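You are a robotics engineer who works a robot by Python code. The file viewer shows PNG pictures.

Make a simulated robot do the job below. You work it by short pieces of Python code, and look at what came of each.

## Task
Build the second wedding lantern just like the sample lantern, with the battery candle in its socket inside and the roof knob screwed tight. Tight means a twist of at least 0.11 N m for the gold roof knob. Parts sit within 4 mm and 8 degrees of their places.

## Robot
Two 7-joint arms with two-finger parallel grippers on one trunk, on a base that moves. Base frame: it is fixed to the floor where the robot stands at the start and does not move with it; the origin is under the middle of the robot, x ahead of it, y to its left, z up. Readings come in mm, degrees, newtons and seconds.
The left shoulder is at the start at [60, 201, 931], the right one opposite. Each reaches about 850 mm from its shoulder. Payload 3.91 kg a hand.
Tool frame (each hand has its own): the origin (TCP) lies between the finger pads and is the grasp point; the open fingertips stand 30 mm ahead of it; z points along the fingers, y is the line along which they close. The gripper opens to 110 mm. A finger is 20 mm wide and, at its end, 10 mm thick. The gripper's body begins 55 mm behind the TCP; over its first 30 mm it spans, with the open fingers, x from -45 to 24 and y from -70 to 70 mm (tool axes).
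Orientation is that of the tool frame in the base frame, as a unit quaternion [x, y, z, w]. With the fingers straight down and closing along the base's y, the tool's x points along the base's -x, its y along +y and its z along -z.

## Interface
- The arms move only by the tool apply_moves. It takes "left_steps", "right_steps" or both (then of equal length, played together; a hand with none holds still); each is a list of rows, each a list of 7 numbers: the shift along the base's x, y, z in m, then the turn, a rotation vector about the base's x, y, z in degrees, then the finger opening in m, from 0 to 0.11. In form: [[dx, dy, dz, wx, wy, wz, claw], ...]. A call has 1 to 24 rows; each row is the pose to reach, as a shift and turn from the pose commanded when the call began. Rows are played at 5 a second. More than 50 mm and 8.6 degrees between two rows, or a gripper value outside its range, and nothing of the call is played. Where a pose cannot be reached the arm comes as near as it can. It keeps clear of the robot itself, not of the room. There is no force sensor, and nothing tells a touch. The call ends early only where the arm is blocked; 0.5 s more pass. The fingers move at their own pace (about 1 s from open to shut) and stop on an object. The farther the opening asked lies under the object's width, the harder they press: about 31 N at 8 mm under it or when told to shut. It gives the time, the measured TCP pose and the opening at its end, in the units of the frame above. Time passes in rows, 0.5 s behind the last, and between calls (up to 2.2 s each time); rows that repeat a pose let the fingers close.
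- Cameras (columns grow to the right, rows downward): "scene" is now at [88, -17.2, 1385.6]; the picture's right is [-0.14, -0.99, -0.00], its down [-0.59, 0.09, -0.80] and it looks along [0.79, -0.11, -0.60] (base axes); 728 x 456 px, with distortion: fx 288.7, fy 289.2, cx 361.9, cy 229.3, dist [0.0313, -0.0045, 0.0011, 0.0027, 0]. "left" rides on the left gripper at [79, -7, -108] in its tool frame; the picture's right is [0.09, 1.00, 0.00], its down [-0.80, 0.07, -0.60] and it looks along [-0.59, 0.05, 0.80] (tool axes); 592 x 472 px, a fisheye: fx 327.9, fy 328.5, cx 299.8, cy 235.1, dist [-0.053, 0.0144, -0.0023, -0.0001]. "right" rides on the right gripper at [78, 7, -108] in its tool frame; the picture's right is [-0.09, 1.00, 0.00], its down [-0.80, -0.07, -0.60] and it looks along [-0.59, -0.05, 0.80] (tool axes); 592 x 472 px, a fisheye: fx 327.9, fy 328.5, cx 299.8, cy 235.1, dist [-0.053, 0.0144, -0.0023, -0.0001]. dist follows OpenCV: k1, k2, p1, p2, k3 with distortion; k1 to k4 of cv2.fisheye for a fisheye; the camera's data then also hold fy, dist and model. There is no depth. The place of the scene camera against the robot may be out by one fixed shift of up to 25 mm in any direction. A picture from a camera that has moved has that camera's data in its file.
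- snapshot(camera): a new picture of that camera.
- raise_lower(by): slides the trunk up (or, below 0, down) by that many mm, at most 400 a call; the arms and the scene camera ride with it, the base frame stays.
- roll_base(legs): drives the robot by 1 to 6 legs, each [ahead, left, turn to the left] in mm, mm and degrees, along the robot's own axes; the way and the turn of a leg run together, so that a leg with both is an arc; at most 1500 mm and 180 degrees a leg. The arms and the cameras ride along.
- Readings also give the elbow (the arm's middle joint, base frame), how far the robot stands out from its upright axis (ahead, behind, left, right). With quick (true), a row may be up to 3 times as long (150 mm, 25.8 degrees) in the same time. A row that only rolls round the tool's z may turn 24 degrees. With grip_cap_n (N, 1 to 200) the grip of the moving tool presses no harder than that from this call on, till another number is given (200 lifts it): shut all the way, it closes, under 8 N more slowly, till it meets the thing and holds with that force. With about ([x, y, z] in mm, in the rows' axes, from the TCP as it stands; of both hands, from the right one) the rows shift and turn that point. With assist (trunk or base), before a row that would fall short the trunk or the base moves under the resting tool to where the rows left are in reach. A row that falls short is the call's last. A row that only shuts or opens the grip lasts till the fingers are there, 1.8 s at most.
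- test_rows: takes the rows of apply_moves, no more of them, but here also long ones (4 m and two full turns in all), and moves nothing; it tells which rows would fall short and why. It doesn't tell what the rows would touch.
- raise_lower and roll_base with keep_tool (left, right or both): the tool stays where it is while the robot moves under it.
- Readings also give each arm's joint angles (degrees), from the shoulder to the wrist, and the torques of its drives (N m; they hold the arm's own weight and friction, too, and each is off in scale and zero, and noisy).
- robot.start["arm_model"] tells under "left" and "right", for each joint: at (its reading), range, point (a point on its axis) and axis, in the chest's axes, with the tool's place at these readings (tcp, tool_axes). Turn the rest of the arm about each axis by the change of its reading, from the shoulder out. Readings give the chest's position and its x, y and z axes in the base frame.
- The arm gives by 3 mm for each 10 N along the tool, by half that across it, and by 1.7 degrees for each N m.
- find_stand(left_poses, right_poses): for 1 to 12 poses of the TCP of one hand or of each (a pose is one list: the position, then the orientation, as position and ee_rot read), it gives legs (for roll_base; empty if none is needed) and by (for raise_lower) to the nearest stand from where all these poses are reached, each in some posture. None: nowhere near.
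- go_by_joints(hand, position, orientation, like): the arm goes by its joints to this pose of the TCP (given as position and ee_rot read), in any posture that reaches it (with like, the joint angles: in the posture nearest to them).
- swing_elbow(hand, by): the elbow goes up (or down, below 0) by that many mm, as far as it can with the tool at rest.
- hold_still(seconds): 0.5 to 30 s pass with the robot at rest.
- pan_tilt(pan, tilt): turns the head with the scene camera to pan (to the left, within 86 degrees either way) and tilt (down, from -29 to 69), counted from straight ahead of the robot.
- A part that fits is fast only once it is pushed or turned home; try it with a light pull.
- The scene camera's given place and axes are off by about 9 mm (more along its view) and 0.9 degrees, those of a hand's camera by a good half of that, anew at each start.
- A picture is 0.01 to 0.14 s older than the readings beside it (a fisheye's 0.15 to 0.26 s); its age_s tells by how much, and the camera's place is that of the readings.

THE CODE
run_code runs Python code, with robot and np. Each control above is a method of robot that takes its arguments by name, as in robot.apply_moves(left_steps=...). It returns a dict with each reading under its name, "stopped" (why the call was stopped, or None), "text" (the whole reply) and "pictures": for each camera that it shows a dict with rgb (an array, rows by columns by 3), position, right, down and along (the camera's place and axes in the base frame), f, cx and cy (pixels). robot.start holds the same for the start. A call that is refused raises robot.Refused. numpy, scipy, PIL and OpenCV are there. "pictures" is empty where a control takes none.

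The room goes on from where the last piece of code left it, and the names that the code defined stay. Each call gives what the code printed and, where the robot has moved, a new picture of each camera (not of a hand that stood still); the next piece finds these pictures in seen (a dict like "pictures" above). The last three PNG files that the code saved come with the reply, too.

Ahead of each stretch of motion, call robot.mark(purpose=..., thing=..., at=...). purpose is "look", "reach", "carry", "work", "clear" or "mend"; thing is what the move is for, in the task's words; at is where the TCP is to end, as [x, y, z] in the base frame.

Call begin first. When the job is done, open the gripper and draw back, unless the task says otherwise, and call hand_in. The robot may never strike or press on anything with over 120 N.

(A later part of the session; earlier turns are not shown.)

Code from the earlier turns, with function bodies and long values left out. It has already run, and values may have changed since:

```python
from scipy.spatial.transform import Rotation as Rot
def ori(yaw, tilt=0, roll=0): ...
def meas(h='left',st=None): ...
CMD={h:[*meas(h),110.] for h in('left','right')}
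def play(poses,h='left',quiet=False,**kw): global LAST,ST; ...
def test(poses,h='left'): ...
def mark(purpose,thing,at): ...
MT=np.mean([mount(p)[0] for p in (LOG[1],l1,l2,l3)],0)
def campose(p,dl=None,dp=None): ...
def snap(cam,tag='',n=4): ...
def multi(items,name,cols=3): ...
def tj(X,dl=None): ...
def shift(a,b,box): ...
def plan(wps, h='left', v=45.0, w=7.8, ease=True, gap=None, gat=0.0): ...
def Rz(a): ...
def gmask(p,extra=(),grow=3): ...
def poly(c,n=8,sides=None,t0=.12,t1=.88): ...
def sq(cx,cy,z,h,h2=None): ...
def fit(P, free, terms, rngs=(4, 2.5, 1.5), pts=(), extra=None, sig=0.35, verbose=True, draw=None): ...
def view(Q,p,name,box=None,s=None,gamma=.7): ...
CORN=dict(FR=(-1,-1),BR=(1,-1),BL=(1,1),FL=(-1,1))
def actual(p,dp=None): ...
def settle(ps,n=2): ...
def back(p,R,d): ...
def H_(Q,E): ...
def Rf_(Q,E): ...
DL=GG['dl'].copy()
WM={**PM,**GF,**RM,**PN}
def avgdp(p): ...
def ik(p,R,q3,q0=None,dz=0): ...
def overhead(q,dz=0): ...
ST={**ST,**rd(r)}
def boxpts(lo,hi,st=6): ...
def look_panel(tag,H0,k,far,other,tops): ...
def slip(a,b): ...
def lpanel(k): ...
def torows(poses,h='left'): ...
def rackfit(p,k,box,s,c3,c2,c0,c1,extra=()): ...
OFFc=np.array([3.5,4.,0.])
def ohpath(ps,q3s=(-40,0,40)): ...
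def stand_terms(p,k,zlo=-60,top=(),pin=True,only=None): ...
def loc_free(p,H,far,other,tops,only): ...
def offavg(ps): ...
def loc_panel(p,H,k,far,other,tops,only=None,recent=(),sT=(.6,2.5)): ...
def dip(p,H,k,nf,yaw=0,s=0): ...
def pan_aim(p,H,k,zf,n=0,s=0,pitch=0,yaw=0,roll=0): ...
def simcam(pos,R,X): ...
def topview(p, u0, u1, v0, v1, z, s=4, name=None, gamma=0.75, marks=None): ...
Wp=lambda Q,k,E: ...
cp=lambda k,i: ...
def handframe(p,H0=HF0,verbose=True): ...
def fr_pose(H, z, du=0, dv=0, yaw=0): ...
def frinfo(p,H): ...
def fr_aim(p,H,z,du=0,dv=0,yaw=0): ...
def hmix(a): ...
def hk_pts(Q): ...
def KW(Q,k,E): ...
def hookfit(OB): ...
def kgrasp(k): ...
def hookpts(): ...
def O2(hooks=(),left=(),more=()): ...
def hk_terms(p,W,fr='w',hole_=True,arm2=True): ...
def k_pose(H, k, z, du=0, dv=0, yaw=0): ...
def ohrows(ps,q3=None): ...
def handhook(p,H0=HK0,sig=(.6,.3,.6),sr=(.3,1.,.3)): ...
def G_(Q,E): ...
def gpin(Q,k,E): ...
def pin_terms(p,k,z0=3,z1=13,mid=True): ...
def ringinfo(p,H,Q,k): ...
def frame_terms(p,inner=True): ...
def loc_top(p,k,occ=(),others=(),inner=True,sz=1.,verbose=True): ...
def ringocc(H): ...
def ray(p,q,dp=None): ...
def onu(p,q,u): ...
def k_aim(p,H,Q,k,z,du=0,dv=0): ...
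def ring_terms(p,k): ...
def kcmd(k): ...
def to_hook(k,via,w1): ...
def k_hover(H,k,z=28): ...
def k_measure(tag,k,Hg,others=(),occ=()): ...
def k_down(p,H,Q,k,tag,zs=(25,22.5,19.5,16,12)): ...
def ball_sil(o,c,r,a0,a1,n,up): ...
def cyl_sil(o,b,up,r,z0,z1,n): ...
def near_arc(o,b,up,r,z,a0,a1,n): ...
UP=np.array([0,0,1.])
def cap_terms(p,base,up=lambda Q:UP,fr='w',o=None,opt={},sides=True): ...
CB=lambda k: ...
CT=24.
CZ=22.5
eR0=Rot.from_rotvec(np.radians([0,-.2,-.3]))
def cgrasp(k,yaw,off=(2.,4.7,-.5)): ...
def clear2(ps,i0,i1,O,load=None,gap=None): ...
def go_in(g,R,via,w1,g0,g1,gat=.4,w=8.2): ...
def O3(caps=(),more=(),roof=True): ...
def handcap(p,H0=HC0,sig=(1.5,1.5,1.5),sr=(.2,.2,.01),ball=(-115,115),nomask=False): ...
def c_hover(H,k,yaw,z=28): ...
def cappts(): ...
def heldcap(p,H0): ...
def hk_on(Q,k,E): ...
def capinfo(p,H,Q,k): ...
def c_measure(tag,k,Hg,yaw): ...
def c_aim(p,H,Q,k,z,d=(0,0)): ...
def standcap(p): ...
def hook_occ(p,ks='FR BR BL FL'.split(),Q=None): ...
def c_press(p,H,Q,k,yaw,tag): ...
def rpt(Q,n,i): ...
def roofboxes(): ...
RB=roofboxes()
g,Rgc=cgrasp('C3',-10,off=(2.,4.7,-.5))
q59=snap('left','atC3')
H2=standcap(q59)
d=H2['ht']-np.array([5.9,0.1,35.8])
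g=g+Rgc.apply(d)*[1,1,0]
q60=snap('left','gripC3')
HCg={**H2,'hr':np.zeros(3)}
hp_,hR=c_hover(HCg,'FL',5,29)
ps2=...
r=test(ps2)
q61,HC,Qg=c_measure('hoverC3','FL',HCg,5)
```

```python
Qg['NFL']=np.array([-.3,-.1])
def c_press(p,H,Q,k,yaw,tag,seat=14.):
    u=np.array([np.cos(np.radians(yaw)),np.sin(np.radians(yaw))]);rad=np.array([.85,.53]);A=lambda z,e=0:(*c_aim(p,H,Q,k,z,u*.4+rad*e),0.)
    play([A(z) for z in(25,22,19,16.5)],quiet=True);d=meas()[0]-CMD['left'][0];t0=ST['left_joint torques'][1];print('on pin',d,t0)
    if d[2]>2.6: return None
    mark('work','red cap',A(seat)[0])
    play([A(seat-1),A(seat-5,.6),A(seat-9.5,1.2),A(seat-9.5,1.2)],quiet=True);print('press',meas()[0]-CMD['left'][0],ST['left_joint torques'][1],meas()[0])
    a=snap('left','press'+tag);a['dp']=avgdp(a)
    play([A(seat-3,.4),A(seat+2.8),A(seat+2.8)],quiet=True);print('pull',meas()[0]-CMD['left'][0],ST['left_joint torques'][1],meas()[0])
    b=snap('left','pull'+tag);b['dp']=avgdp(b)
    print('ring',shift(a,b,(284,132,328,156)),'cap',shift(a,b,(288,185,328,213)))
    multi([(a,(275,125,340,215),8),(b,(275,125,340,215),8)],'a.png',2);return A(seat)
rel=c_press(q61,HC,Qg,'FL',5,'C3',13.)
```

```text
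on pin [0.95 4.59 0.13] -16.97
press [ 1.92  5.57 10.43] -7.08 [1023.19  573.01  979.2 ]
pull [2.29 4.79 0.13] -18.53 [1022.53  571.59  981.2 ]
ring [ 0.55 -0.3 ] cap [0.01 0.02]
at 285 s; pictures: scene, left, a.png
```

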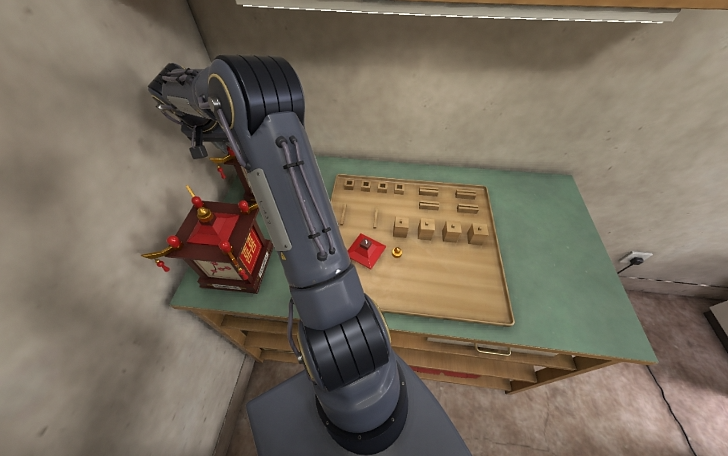

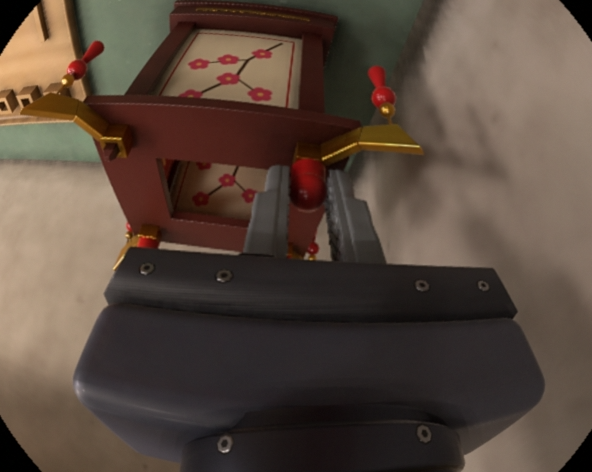

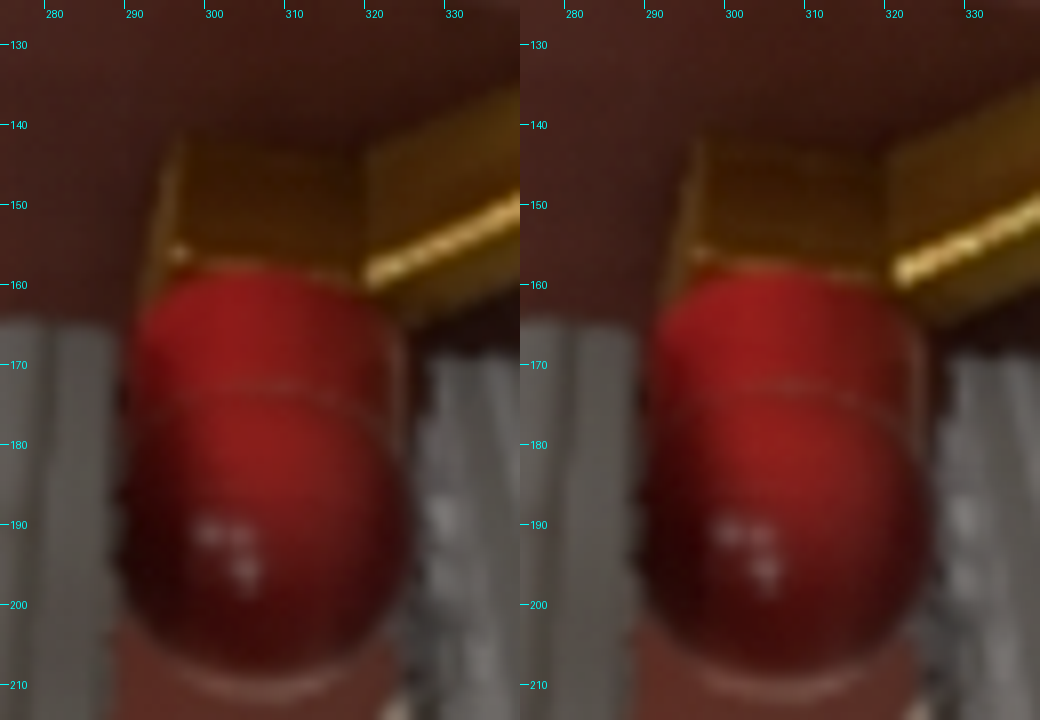

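```python
p=q59;p['occ']=[];p['msk']=gmask(p,grow=1)
Q=fit(WM,{'C4':3.,'C3':3.},cap_terms(p,CB('C4'))+cap_terms(p,CB('C3')),rngs=(6,3,1.5));print(actual(p)[0]-p['cmd'][0])
WM['C4']=Q['C4']-(Q['C3']-WM['C3'])*.5
p0,R0,_=rel;sv=list(CMD['left']);CMD['left']=[p0,R0,34.]
w1=back(p0,R0,20)+[0,0,20]
for yw in(70,85,100):
    g,Rgc=cgrasp('C4',yw,off=(2.2,5,-.5))
    ps=go_in(g,Rgc,[(w1+[-25,-50,3],ori(14,CT)),((925,370,1005),ori(yw*.55,CT)),((845,275,920),ori(yw-6,CT))],w1,34,30)
    clear2(ps,2,None,O3(('BR','BL','FL'),RB,False))
    q=np.array(ST['left_joint angles'])
    for p_,R_,_ in ps: q,e=ik(p_+OFFc,R_,0,q)
    print(yw,q.round(),e)
CMD['left']=sv
```

```text
C4 [832.5  280.77] +- [0.06 0.05]
   C3 [902.91 281.18] +- [0.09 0.05]
   n [22, 11, 6, 22, 11, 6] med|r| px 0.279
[2.18 5.09 0.22]
clearance {'hand': (20.9, 'row', 13, 'obst', 82), 'fingers': (8.5, 'row', 13, 'obst', 42)}
70 [ 54.  22.   0. 136. -95.  34. 163.] 2.5094307979315293e-12
clearance {'hand': (28.8, 'row', 14, 'obst', 66), 'fingers': (13.2, 'row', 14, 'obst', 42)}
85 [ 53.  23.   0. 131. -79.  37. 162.] 1.5750185725098532e-11
clearance {'hand': (31.2, 'row', 15, 'obst', 66), 'fingers': (17.3, 'row', 15, 'obst', 42)}
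100 [ 53.  24.   0. 126. -66.  40. 163.] 4.62593091173761e-11
at 285 s; pictures: none, as the robot has not moved
```

```python
CT=0.
HC0=dict(Rin=ori(0,CT).inv(),ht=np.array([0,0,CZ+WM['chb']]),hr=np.zeros(3));HT0=HC0['ht']+[0,0,.2]
def standcap(p):
    H0={**HC0,'ht':HT0.copy()};H={**{k:WM[k] for k in('crc','crb','chb')},**H0};o=MT+DL[:3];p['occ']=[];p['msk']=gmask(p,grow=0)
    T=cap_terms(p,lambda Q:Q['ht'],lambda Q:H_(Q,UP)-Q['ht'],'t',o);up=H0['Rin'].apply(UP)
    return fit(H,dict(ht=3.),T,rngs=(6,3,1.5),extra=lambda Q:[(Q['ht']-H0['ht'])@up/.1])
CMD['left']=[p0,R0,34.]
g,Rgc=cgrasp('C4',-15,off=(2.2,5,-.2))
ps=go_in(g,Rgc,[(w1+[-25,-50,6],ori(3,21)),((925,380,1012),ori(-5,10)),((845,295,930),ori(-13,1))],w1,34,30)
clear2(ps,2,None,O3(('BR','BL','FL'),RB,False));CMD['left']=sv;r=test(ps);print([np.round(x[0]-g).tolist() for x in ps[-6:]])
```

```text
clearance {'hand': (34.9, 'row', 13, 'obst', 82), 'fingers': (9.4, 'row', 12, 'obst', 41)}
16 rows: every row is in reach
[[8.0, 11.0, 111.0], [-0.0, 0.0, 73.0], [-0.0, 0.0, 34.0], [-0.0, 0.0, 14.0], [-0.0, 0.0, 4.0], [0.0, 0.0, 0.0]]
at 285 s; pictures: scene
```

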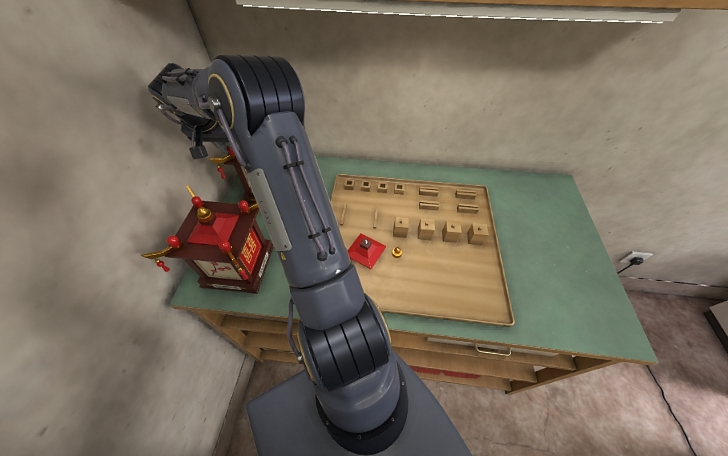

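```python
mark('clear','red cap',w1);play([(p0,R0,0.),(p0,R0,34.)],quiet=True)
mark('reach','red cap',g);play(ps+ps[-1:])
q62=snap('left','atC4');q62['dp']=avgdp(q62);H2=standcap(q62);view(H2,q62,'a.png',box=(275,145,340,220))
```

```text
t=289.8 tcp [833.45 279.76 800.6 ] ypr [-14.85  -0.15   0.07] gap 30.3 | meas-cmd [ 3.27  4.62 -0.09] [0.1  0.32 0.45]
   q [61.5, 16.9, -11.1, 127.8, -10.5, 16.8, -20.9] tq [-0.42, -10.34, 1.04, -1.63, 0.04, -0.02, 0.0] elbow [ 742.73  269.73 1306.1 ] chest z 1030.1 stopped None
   ht [ 1.37  0.75 37.03] +- [0.09 0.05 0.11]
   n [22, 11, 6] med|r| px 0.156
at 290 s; pictures: scene, left, a.png
```

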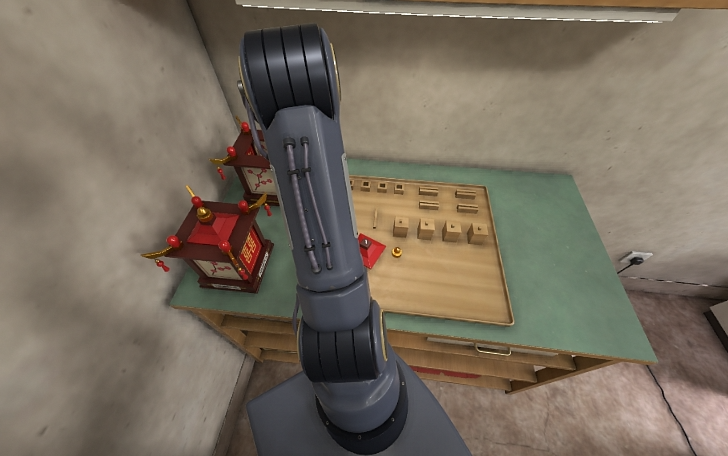

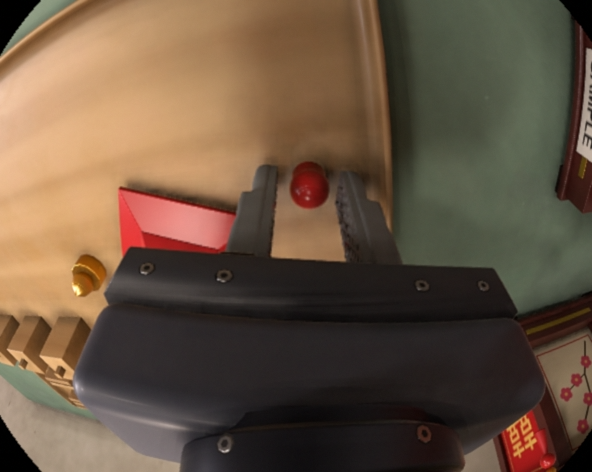

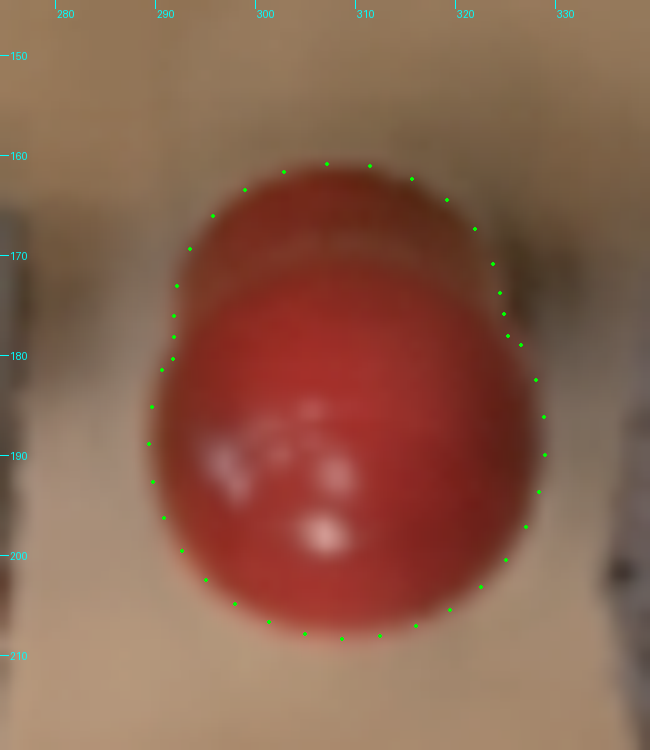

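```python
d=H2['ht']-HT0-[.3,.1,0];g=g+Rgc.apply(d)*[1,1,0];print(d)
play([(g,Rgc,30.),(g,Rgc,0.)],grip_cap_n=40,quiet=True);print(ST['left_finger_gap'])
HCg={**H2,'ht':HT0+[.3,.1,0],'hr':np.zeros(3)}
hp_,hR=c_hover(HCg,'FR',15,29);hp_=hp_-[.6,.2,0];print(hp_)
ps2=plan([(g+[0,0,22],Rgc),(g+[25,8,105],ori(-11,0)),((945,350,1000),ori(4,0)),(hp_+[-8,-26,12],hR),(hp_,hR)])
clear2(ps2,1,-1,O3(('BR','BL','FL'),RB,False),H_(HCg,cappts()),gap=19);ohrows(ps2,0);r=test(ps2)
```

```text
[1.07 0.65 0.03]
18.7
[1026.2   457.57  995.89]
clearance {'hand': (65.5, 'row', 2, 'obst', 18), 'fingers': (17.5, 'row', 8, 'obst', 1), 'load': (10.5, 'row', 8, 'obst', 1)}
[269, 261, 233, 196, 155, 118, 92, 70, 60, 64, 69] ik err 0.0
11 rows: every row is in reach
at 291 s; pictures: scene, left
```

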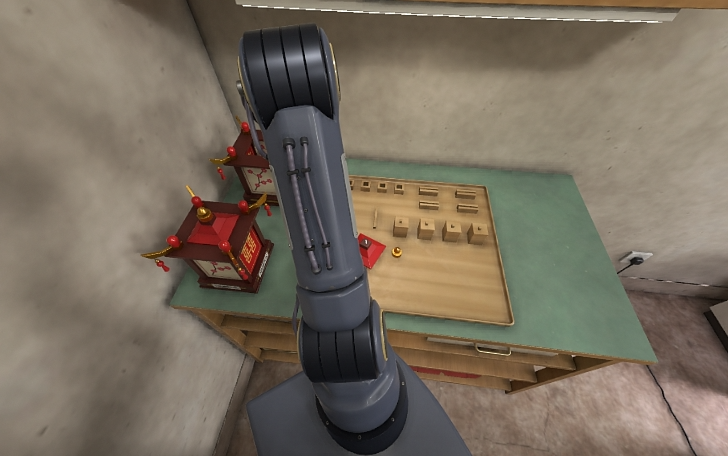

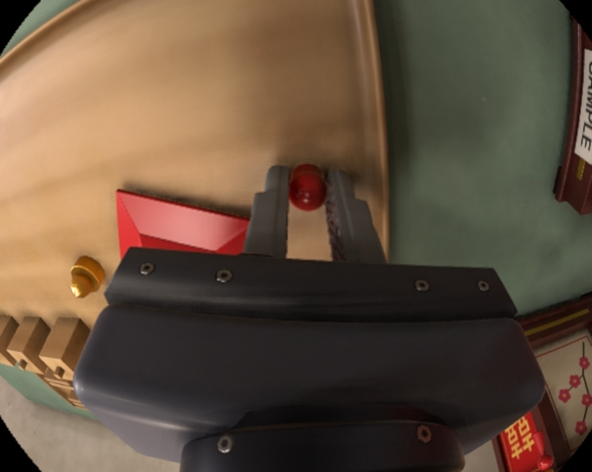

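```python
ps2=plan([(g+[0,0,22],Rgc),(g+[22,10,105],ori(-11,0)),((925,385,1002),ori(4,0)),(hp_+[-32,-6,12],hR),(hp_,hR)])
clear2(ps2,1,-1,O3(('BR','BL','FL'),RB,False),H_(HCg,cappts()),gap=19);ohrows(ps2,0);r=test(ps2);assert 'every row' in r['text']
mark('carry','red cap',c_hover(HCg,'FR',15,12)[0])
play(settle(ps2))
q63,HC,Qg=c_measure('hoverC4','FR',HCg,15)
```

```text
clearance {'hand': (58.7, 'row', 3, 'obst', 18), 'fingers': (16.2, 'row', 8, 'obst', 146), 'load': (9.8, 'row', 8, 'obst', 1)}
[269, 261, 235, 202, 168, 136, 112, 88, 69, 68, 69] ik err 0.0
11 rows: every row is in reach
t=293.6 tcp [1029.72  462.45  996.3 ] ypr [15.06  0.13 -0.22] gap 18.7 | meas-cmd [3.52 4.89 0.41] [-0.18  0.01  0.36]
   q [72.3, 24.9, -20.0, 59.5, 8.6, 76.8, -18.6] tq [-0.93, -17.12, -0.54, -5.59, 0.0, 0.01, 0.07] elbow [ 770.47  299.14 1269.4 ] chest z 1029.8 stopped None
   ht [ 0.37  0.2  36.99] +- [0.12 0.12 0.12]
   hr [ 1.12 -0.69 -0.  ] +- [0.53 0.53 0.01]
   n [21, 10, 3] med|r| px 0.259
   g [1084.02  516.29  929.96] +- [0.09 0.07 0.24]
   gyaw -0.91 +- 0.07
   n [14, 6, 0, 0, 3, 5, 21, 6] med|r| px 0.155
cap-pin [ 1.57 -0.1  29.43] lean [-0.54 -1.03] act-cmd [3.54 4.76 0.49]
at 294 s; pictures: scene, left, a.png, b.png
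```

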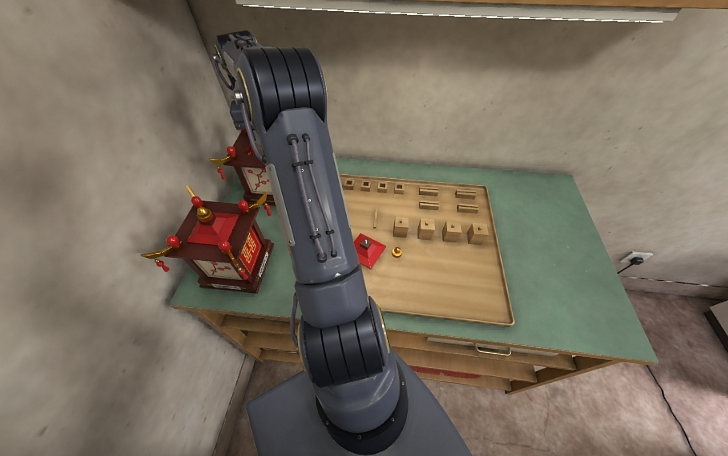

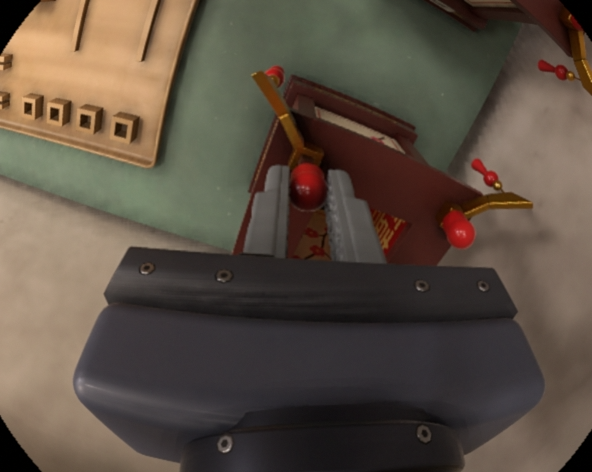

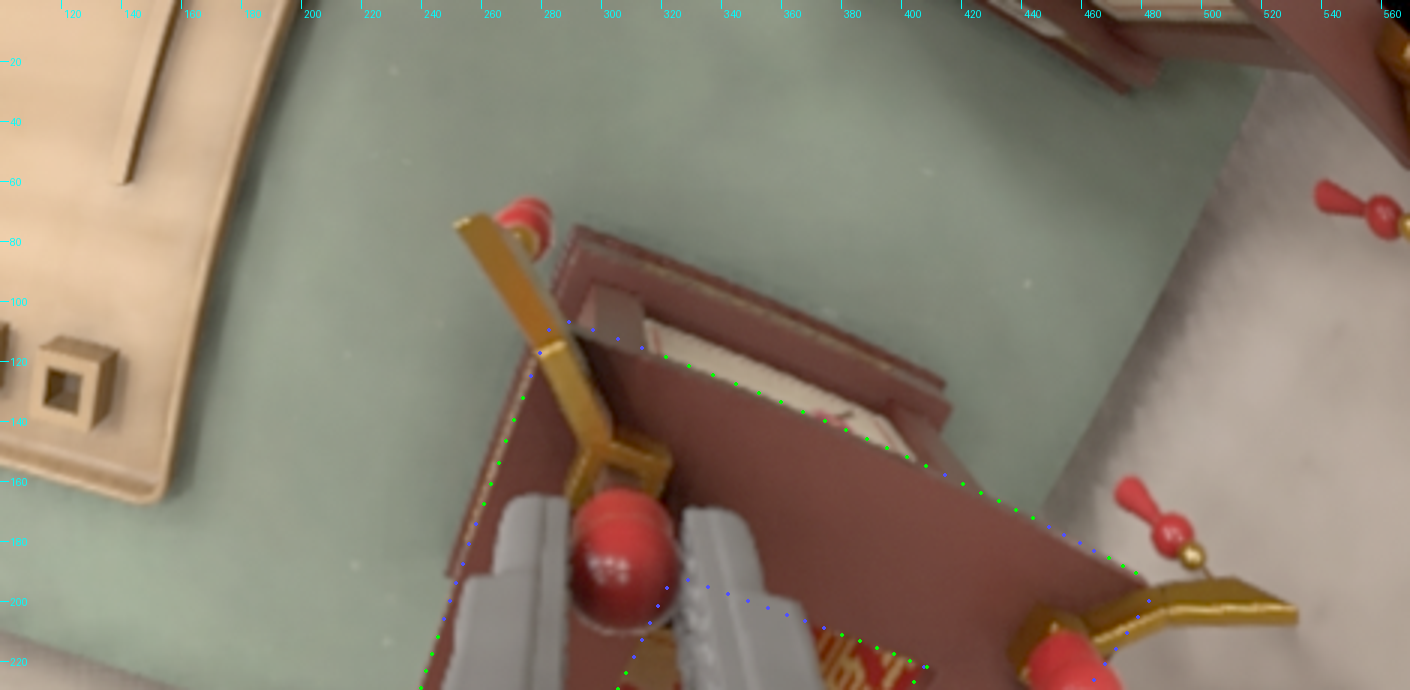

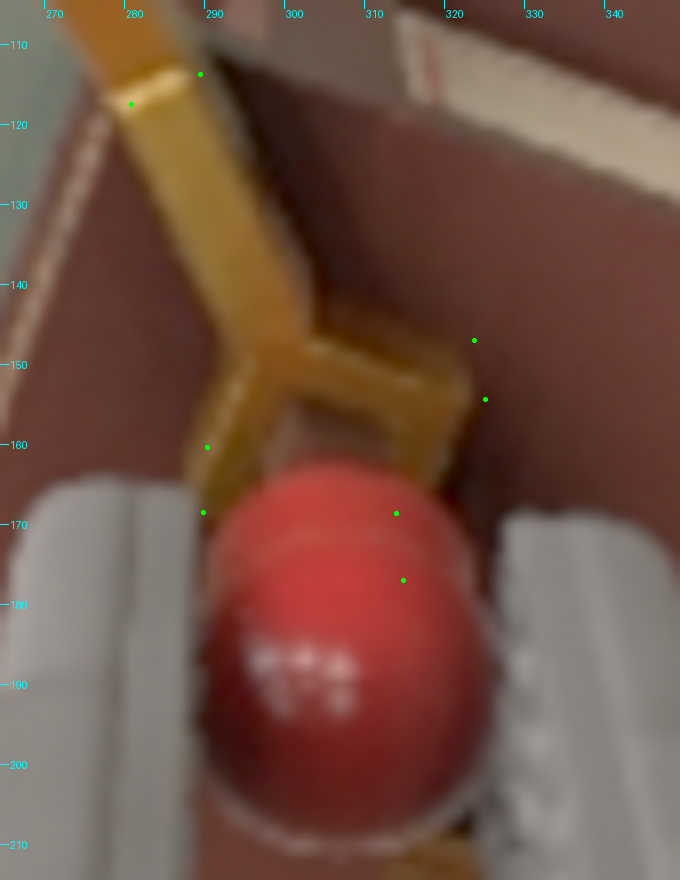

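```python
Qg['NFR']=np.array([-.5,-.8])
rel=c_press(q63,HC,Qg,'FR',15,'C4',13.3)
```

```text
on pin [ 2.62  5.95 -0.46] -16.8
press [1.34 5.85 9.34] -7.85 [1027.37  463.66  979.6 ]
pull [ 3.89  4.67 -1.36] -18.4 [1028.9   461.84  981.2 ]
ring [-0.64 -2.2 ] cap [-0.05 -0.08]
at 296 s; pictures: scene, left, a.png
```

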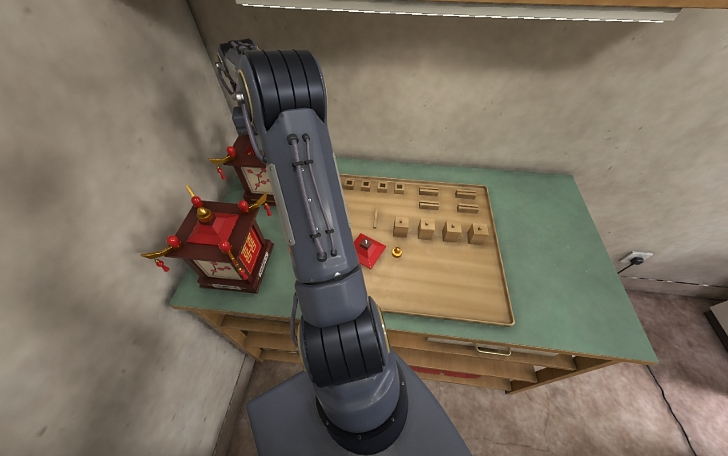

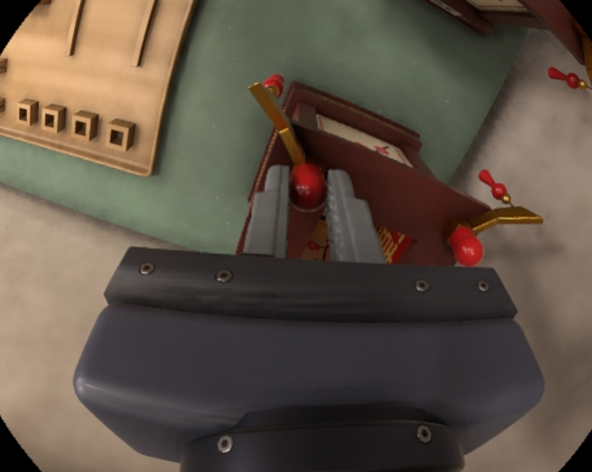

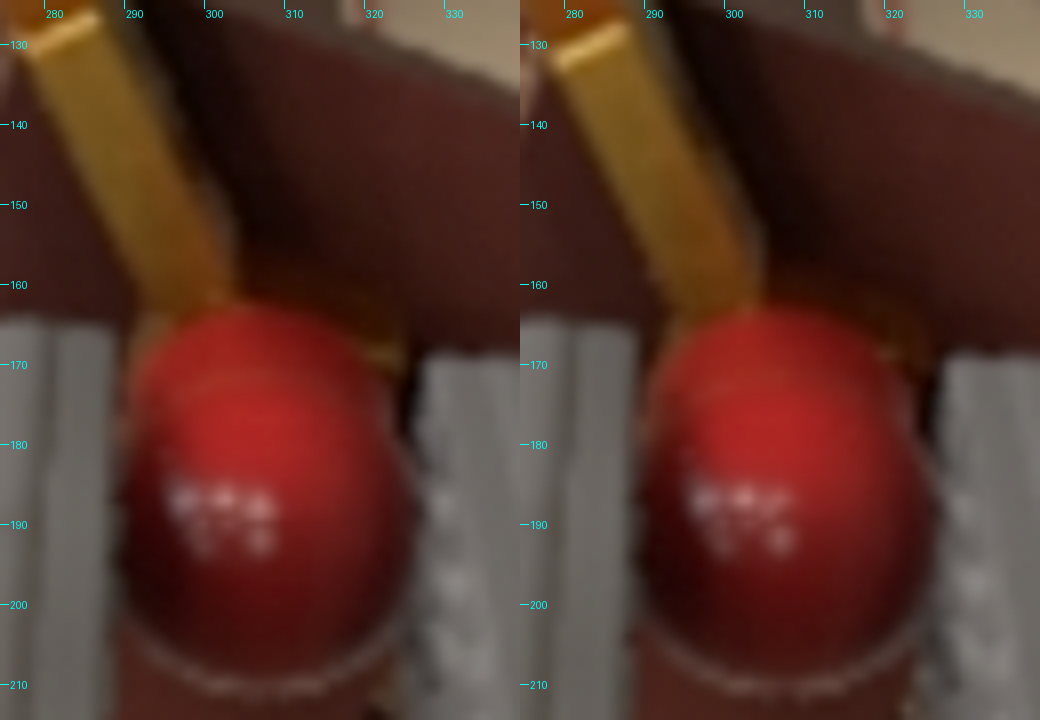

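```python
def roof_terms(p,W,fr='w',o=None,opt={},eave=(0,1,2,3),block=True):
    # o: camera in the roof's frame; eave edges, the ridges between the slopes, and the block
    T=[]
    for s,d in enumerate((-o[1],o[0],o[1],-o[0])):
        if s in eave: T.append((p,lambda Q,s=s:W(Q,poly(sq(0,0,0,Q['rh']),12,[s],.06,.94)),fr,opt))
        if d>5: T.append((p,lambda Q,s=s:W(Q,poly(sq(0,0,Q['rzm'],Q['rm']),8,[s],.12,.88)),fr,{**opt,'rng':2.5}))
        if block:
            if d>14: T.append((p,lambda Q,s=s:W(Q,poly(sq(0,0,Q['rzb'],Q['rb']),6,[s],.15,.85)),fr,opt))
            T.append((p,lambda Q,s=s:W(Q,poly(sq(0,0,Q['rzt'],Q['rb']),6,[s],.15,.85)),fr,opt))
    return T
p=q59;p['occ']=[];p['msk']=gmask(p,grow=1)
o=Rz(-WM['ryaw']).apply(campose(p,None,p['dp'])[0]-WM['r']);print(o)
Q=fit(WM,{'r':[2,2,1],'ryaw':1,'rh':.2,'rm':.3,'rzm':.4,'rb':.15,'rzb':.4,'rzt':.4},roof_terms(p,Rf_,'w',o,eave=(0,2,3)),rngs=(4,2,1.5));view(Q,p,'a.png')
print([robot.snapshot(camera='left').get('left_joint torques') for i in range(3)])
```

```text
[-127.99   46.53  103.8 ]
   r [870.76 193.6  771.56] +- [0.34 0.35 0.37]
   ryaw -25.68 +- 0.1
   rh 42.68 +- 0.15
   rm 23.73 +- 0.17
   rzm 8.61 +- 0.18
   rb 11.99 +- 0.08
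   rzb 24.96 +- 0.13
   rzt 38.75 +- 0.16
   n [12, 6, 6, 12, 8, 5, 5, 12, 8, 6, 6] med|r| px 0.168
[None, None, None]
at 296 s; pictures: a.png
```

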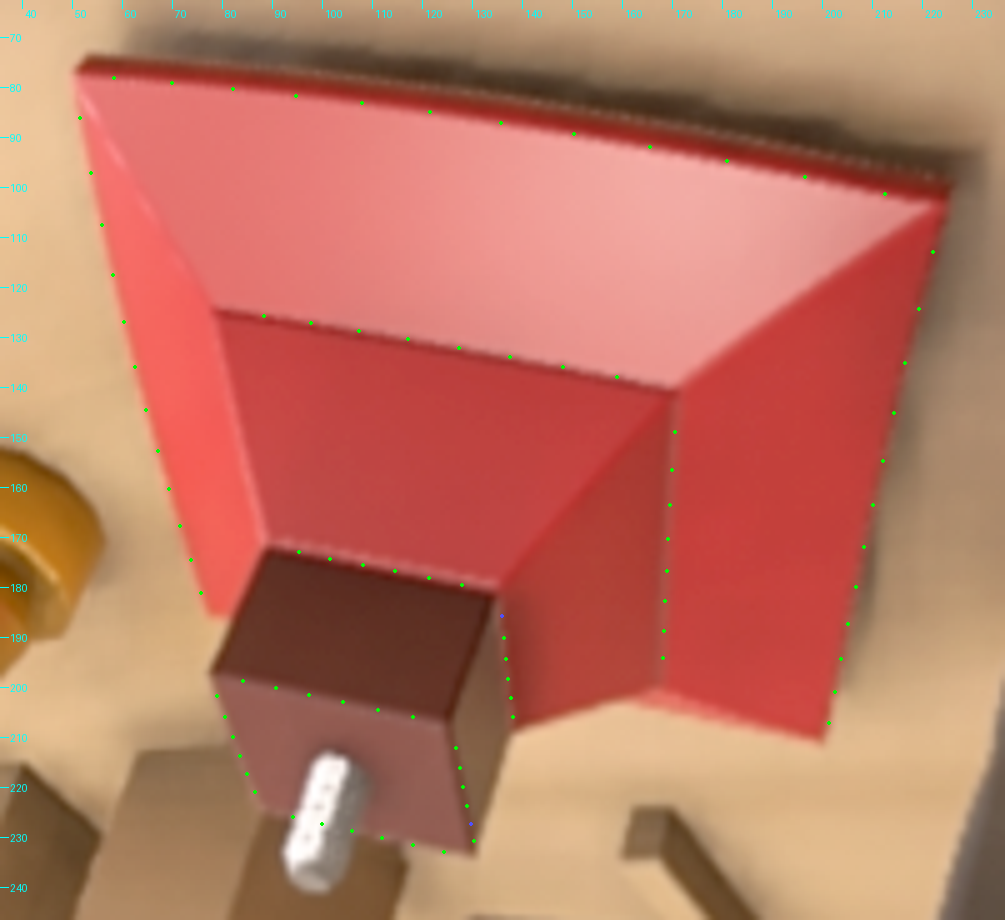

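```python
for k in('r','ryaw','rh','rm','rzm','rb','rzb','rzt'): WM[k]=Q[k]
WM['rzs']=49.5
p0,R0,_=rel;sv=list(CMD['left']);CMD['left']=[p0,R0,34.]
w1=p0+[-6,-2,32]
RG=WM['rzb']+2.2+30
g=np.r_[WM['r'][:2]-[.5,0],WM['r'][2]+RG]-np.array([2.6,5,0]);Rgc=eR0*ori(WM['ryaw'],0)
ps=go_in(g,Rgc,[(w1+[-40,-30,0],ori(10,0)),((905,270,965),ori(-15,0))],w1,34,40)
clear2(ps,2,-3,O3(('BR','BL','FL','FR'),RB,False));ohrows(ps,-10);CMD['left']=sv;r=test(ps);print([np.round(x[0]-g).tolist() for x in ps[-6:]])
```

```text
clearance {'hand': (85.9, 'row', 3, 'obst', 18), 'fingers': (19.1, 'row', 8, 'obst', 82)}
[71, 60, 74, 91, 110, 129, 150, 173, 201, 225, 238, 240, 240, 240] ik err 0.0
14 rows: every row is in reach
[[8.0, 19.0, 101.0], [-0.0, 0.0, 73.0], [-0.0, 0.0, 34.0], [-0.0, 0.0, 14.0], [-0.0, 0.0, 4.0], [0.0, 0.0, 0.0]]
at 296 s; pictures: scene
```

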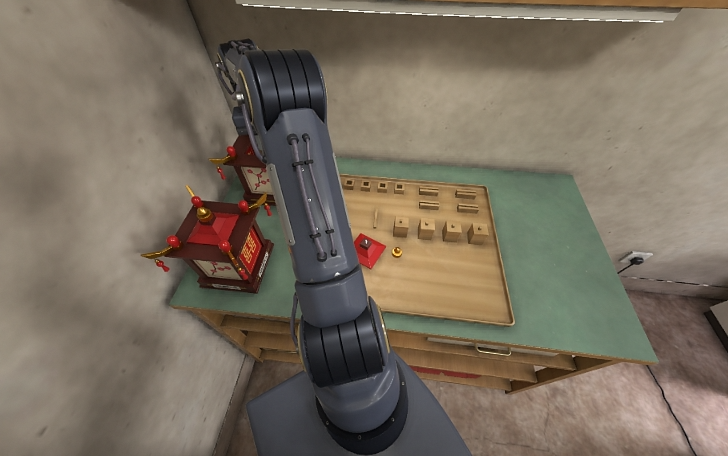

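```python
CMD['left']=[p0,R0,34.];w1=p0+[-14,-3,27]
ps=go_in(g,Rgc,[(w1+[-40,-28,2],ori(10,0)),((905,270,965),ori(-15,0))],w1,34,40)
clear2(ps,1,-3,O3(('BR','BL','FL'),RB,False));ohrows(ps,-10);CMD['left']=sv
mark('clear','red cap',w1);play([(p0,R0,0.),(p0,R0,34.)],quiet=True)
mark('reach','roof',g);play(ps+ps[-1:])
HR0=dict(Rin=ori(0,0).inv(),ht=np.array([0,0,RG]),hr=np.zeros(3))
def handroof(p,H0,sig=(2,2,1.),sr=(.2,.2,1.),rngs=(5,3,1.5)):
    H={**{k:WM[k] for k in('rh','rm','rzm','rb','rzb','rzt')},'Rin':H0['Rin'],'ht':np.array(H0['ht']),'hr':np.array(H0['hr'])}
    o=H['Rin'].inv().apply(MT+DL[:3]-H['ht']);p['occ']=[];p['msk']=gmask(p,grow=2)
    return fit(H,dict(ht=sig,hr=sr),roof_terms(p,H_,'t',o,eave=(0,2,3)),rngs=rngs)
q64=snap('left','atRoof');q64['dp']=avgdp(q64);H2=handroof(q64,HR0);print(RG);view(H2,q64,'a.png')
```

```text
clearance {'hand': (84.0, 'row', 4, 'obst', 18), 'fingers': (11.1, 'row', 0, 'obst', 146)}
[74, 67, 82, 98, 115, 132, 151, 174, 201, 225, 238, 240, 240, 240] ik err 0.0
t=300.4 tcp [869.68 193.12 828.2 ] ypr [-25.58  -0.15   0.05] gap 40.8 | meas-cmd [ 2.02  4.52 -0.52] [0.11 0.31 0.4 ]
   q [46.5, 16.1, -7.1, 122.7, -22.5, 26.9, -3.9] tq [-1.51, -10.82, 1.44, -2.08, -0.01, -0.07, -0.03] elbow [ 737.84  244.91 1312.5 ] chest z 1030.2 stopped None
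   ht [ 0.97 -1.38 57.58] +- [0.12 0.07 0.24]
   hr [-0.11  0.61 -0.5 ] +- [0.11 0.17 0.21]
   n [7, 4, 6, 6, 7, 6, 12, 8, 6, 6] med|r| px 0.33
57.16274672220917
at 300 s; pictures: scene, left, a.png
```

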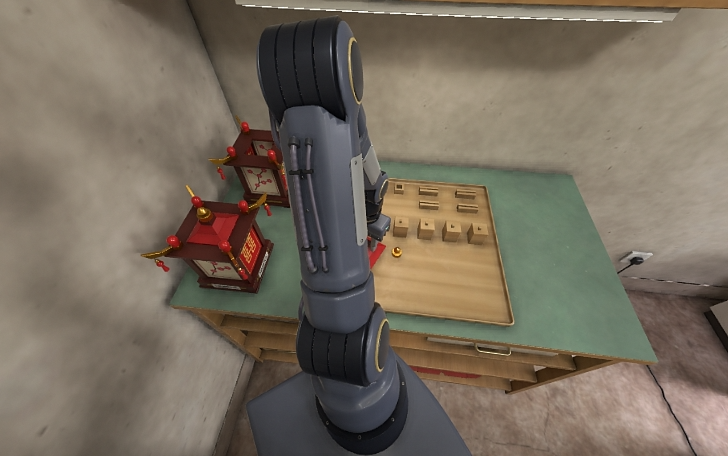

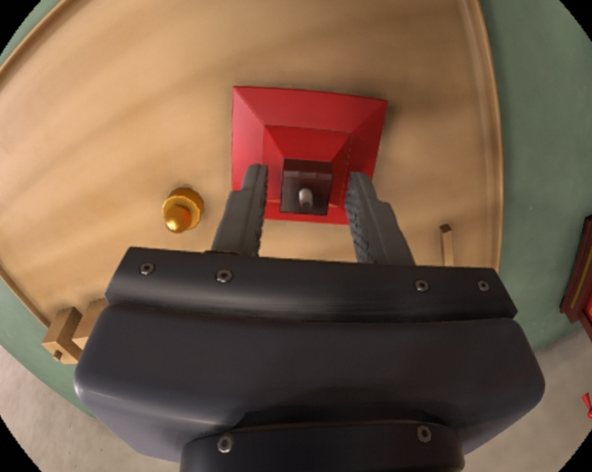

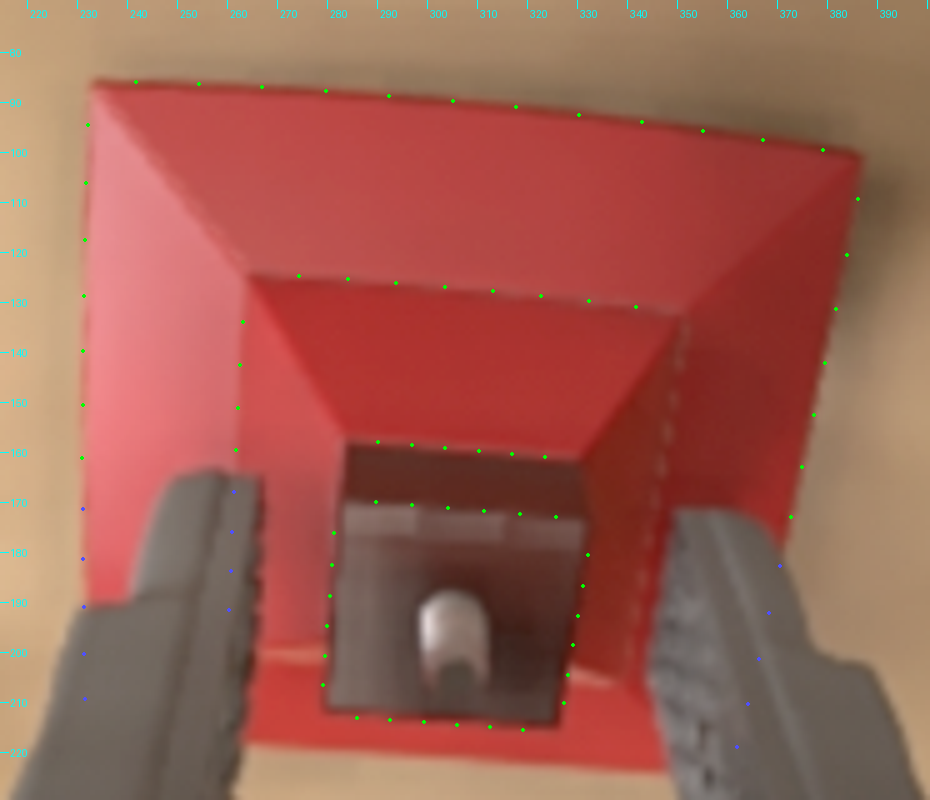

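```python
g=g+Rgc.apply([.7,-1.3,0])*[1,1,0]
play([(g,Rgc,40.),(g,Rgc,0.)],grip_cap_n=40,quiet=True);print(ST['left_finger_gap'],ST['trunk travel left (down, up)'])
Rt=ori(-.8,0);q=np.array([90,45,0,30,0,90,-10.])
for dz in(0,70,100):
    for z in(985,1000,1020):
        qq,e=ik(np.array([1084,516,z]),Rt,0,q,dz);print(dz,z,qq.round(),round(e,1),int(overhead(qq,dz)[0]))
```

```text
23.0 [-475.0, 115.0]
0 985 [ 86.  43.   0.  26.  -1.  91. -31.] 0.0 92
0 1000 [ 86.  43.   0.  23.  -1.  94. -31.] 0.0 82
0 1020 [ 86.  44.   0.  17.  -1.  99. -31.] 0.0 71
70 985 [ 86.  45.   0.  36.  -1.  80. -31.] 0.0 75
70 1000 [ 86.  44.   0.  34.  -1.  82. -31.] 0.0 65
70 1020 [ 86.  43.   0.  32.  -1.  85. -31.] 0.0 53
100 985 [ 86.  46.   0.  38.  -1.  76. -31.] 0.0 69
100 1000 [ 86.  45.   0.  37.  -1.  78. -31.] 0.0 60
100 1020 [ 86.  44.   0.  35.  -1.  80. -31.] 0.0 48
at 301 s; pictures: scene, left
```

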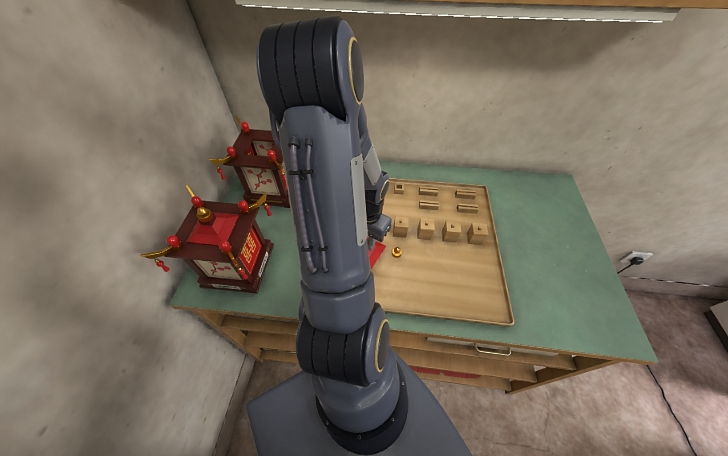

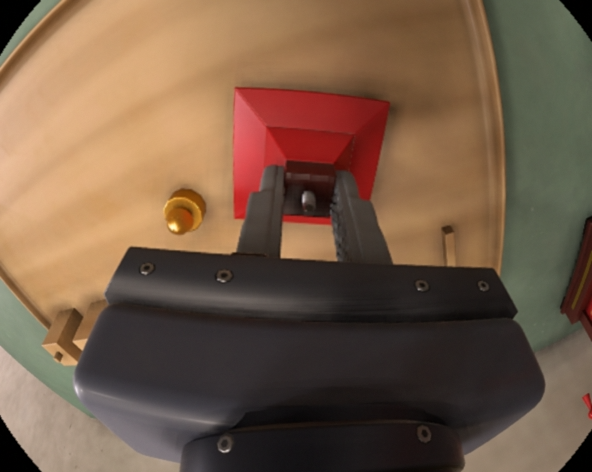

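```python
q65=snap('left','gripRoof');q65['dp']=avgdp(q65)
H2['ht']=np.array([.3,0,57.5]);H2['hr']=np.zeros(3);HRg=handroof(q65,H2,sig=(1,1,.4),sr=(.2,.2,.5),rngs=(3,1.5))
WM['g']=np.array([1083.5,516.2,930.])
def roofpts(): return np.r_[boxpts((-42.7,-42.7,-2),(42.7,42.7,0),4),boxpts((-34.5,-34.5,-8),(34.5,34.5,-2),4)]
def r_hover(z):
    Rt=ori(WM['gyaw'],0);return WM['g']+[.5,0,2+z]-Rt.apply(HRg['ht'])-np.array([2.8,4.8,.3]),eR0*Rt
hp_,hR=r_hover(11);print(hp_)
top=hp_+[0,0,28]
ps2=plan([(g+[0,0,25],Rgc),(g+[15,40,110],ori(-22,0)),((912,350,1018),ori(-10,0)),((938,480,1034),hR),((980,top[1]-1,1031),hR),(top+[-30,0,1],hR),(top+[-3,0,-1],hR)],ease=False)+[(hp_+[0,0,20],hR,0.),(hp_+[0,0,6],hR,0.),(hp_,hR,0.)]
def O4():
    O=O2(('BL','BR','FL','FR'),(),[]);O=[o for o in O if tuple(o[0])!=(820,140,760)]
    O=[o for i,o in enumerate(O) if i not in(1,3,5,7)]
    for k in CORN:
        a,b=CORN[k];h=G_(WM,np.array([a*55,b*55,0]));O+=[(h+[-9.7,-9.7,11],h+[9.7,9.7,30]),(h+[-7.5,-7.5,30],h+[7.5,7.5,34]),(h+[-4.5,-4.5,34],h+[4.5,4.5,36.5])]
    return O
clear2(ps2,1,None,O4(),H_(HRg,roofpts()),gap=23);ohrows(ps2,0);ohrows(ps2,-20);r=test(ps2);print([np.round(x[0]).tolist() for x in ps2[-9:]])
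```

```text
ht [ 0.5  -0.09 56.6 ] +- [0.12 0.06 0.21]
   hr [-0.01  0.68 -0.37] +- [0.18 0.17 0.15]
   n [12, 3, 0, 6, 8, 0, 12, 8, 6, 6] med|r| px 0.395
[1081.7   511.48  999.3 ]
clearance {'hand': (88.0, 'row', 14, 'obst', 50), 'fingers': (38.9, 'row', 6, 'obst', 14), 'load': (0.0, 'row', 6, 'obst', 14)}
[237, 214, 186, 161, 139, 123, 113, 105, 100, 85, 67, 64, 66, 71, 79, 83] ik err 0.0
[237, 214, 186, 161, 139, 123, 113, 105, 100, 85, 67, 63, 64, 70, 77, 81] ik err 0.0
16 rows: every row is in reach
[[923.0, 423.0, 1030.0], [932.0, 465.0, 1034.0], [953.0, 498.0, 1033.0], [993.0, 511.0, 1030.0], [1036.0, 511.0, 1029.0], [1079.0, 511.0, 1026.0], [1082.0, 511.0, 1019.0], [1082.0, 511.0, 1005.0], [1082.0, 511.0, 999.0]]
at 301 s; pictures: scene
```

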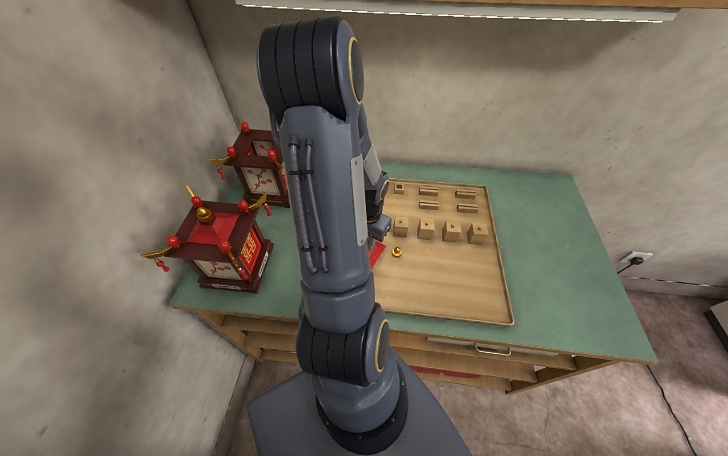

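```python
ps2=plan([(g+[0,0,25],Rgc),(g+[18,35,120],ori(-22,0)),((922,345,1040),ori(-10,0)),((950,475,1048),hR),((985,top[1]-1,1036),hR),(top+[-40,0,2],hR),(top+[-2,0,0],hR)],ease=False,v=40)+[(hp_+[0,0,21],hR,0.),(hp_+[0,0,6],hR,0.),(hp_,hR,0.)]
O=O4();clear2(ps2,1,-3,O,H_(HRg,roofpts()),gap=23);clear2(ps2,1,9,O,H_(HRg,roofpts()),gap=23);ohrows(ps2,0);ohrows(ps2,-20);r=test(ps2);print([np.round(x[0]).tolist() for x in ps2[-10:]])
```

```text
clearance {'hand': (103.8, 'row', 12, 'obst', 17), 'fingers': (43.0, 'row', 12, 'obst', 44), 'load': (7.0, 'row', 13, 'obst', 43)}
clearance {'hand': (122.9, 'row', 0, 'obst', 38), 'fingers': (60.6, 'row', 7, 'obst', 14), 'load': (17.4, 'row', 7, 'obst', 14)}
[238, 220, 191, 167, 143, 123, 108, 99, 92, 85, 78, 67, 62, 65, 66, 70, 79, 83] ik err 0.0
[238, 220, 191, 167, 143, 123, 108, 99, 92, 85, 78, 67, 62, 61, 64, 69, 77, 81] ik err 0.0
18 rows: every row is in reach
[[932.0, 398.0, 1045.0], [939.0, 437.0, 1047.0], [949.0, 472.0, 1048.0], [971.0, 504.0, 1041.0], [1003.0, 511.0, 1033.0], [1042.0, 511.0, 1029.0], [1080.0, 511.0, 1027.0], [1082.0, 511.0, 1020.0], [1082.0, 511.0, 1005.0], [1082.0, 511.0, 999.0]]
at 301 s; pictures: scene
```

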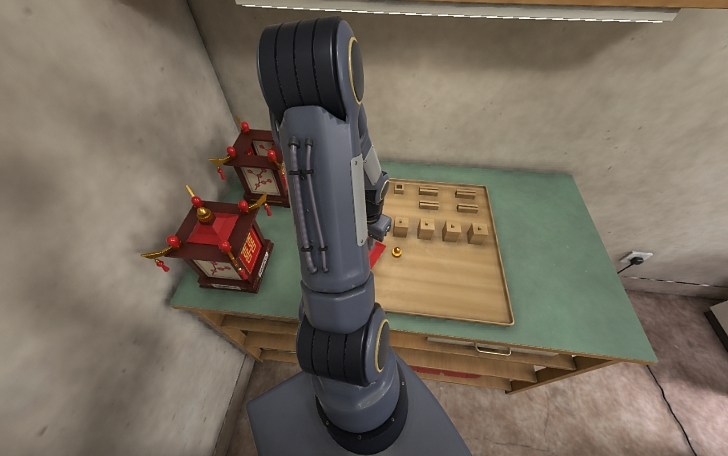

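```python
ps2=ps2[:-4]+[(top+[-12,0,.5],hR,0.),(top+[-.5,0,-1],hR,0.),(hp_+[0,0,17],hR,0.),(hp_+[0,0,5],hR,0.),(hp_,hR,0.)]
mark('carry','roof',r_hover(0)[0])
play(settle(ps2))
q66=snap('left','hoverRoof');q66['dp']=avgdp(q66);p=q66
HR=handroof(p,HRg,sig=(1,1,.4),sr=(.2,.2,.5),rngs=(3,1.5));view(HR,p,'a.png')
Qg=loc_top(p,None,hook_occ(p)+[tj(H_(HR,roofpts()))],inner=False);view(Qg,p,'b.png',box=(110,0,510,270),s=4)
def roofinfo(p,H,Q):
    t,R=actual(p);c=t+R.apply(H['ht']);Rr=R*H['Rin']*Rot.from_rotvec(np.radians(H['hr']))*Rz(Q['gyaw']).inv()
    print('roof-frame',c-Q['g']-[0,0,2],'rot',np.degrees(Rr.as_rotvec()),'act-cmd',t-p['cmd'][0])
roofinfo(p,HR,Qg)
```

```text
t=306.4 tcp [1083.55  516.83  998.6 ] ypr [-0.63  0.25 -0.06] gap 23.0 | meas-cmd [ 1.86  5.35 -0.7 ] [-0.06 -0.05  0.47]
   q [81.0, 43.4, -22.3, 23.7, 17.0, 94.0, -35.1] tq [-0.73, -21.26, -0.75, -5.42, -0.09, -0.02, -0.04] elbow [ 825.7   339.44 1185.3 ] chest z 1030.5 stopped None
   ht [ 0.62 -0.05 56.19] +- [0.09 0.07 0.22]
   hr [-0.15  0.62 -0.16] +- [0.19 0.17 0.13]
   n [12, 3, 0, 6, 8, 0, 12, 8, 6, 2] med|r| px 0.332
   g [1083.14  516.96  928.21] +- [0.05 0.05 0.1 ]
   gyaw -0.82 +- 0.05
   n [20, 7, 20, 28] med|r| px 0.136
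roof-frame [ 0.39 -0.84 12.19] rot [-0.23  0.44  0.02] act-cmd [ 2.28  4.76 -0.71]
at 306 s; pictures: scene, left, a.png, b.png
```

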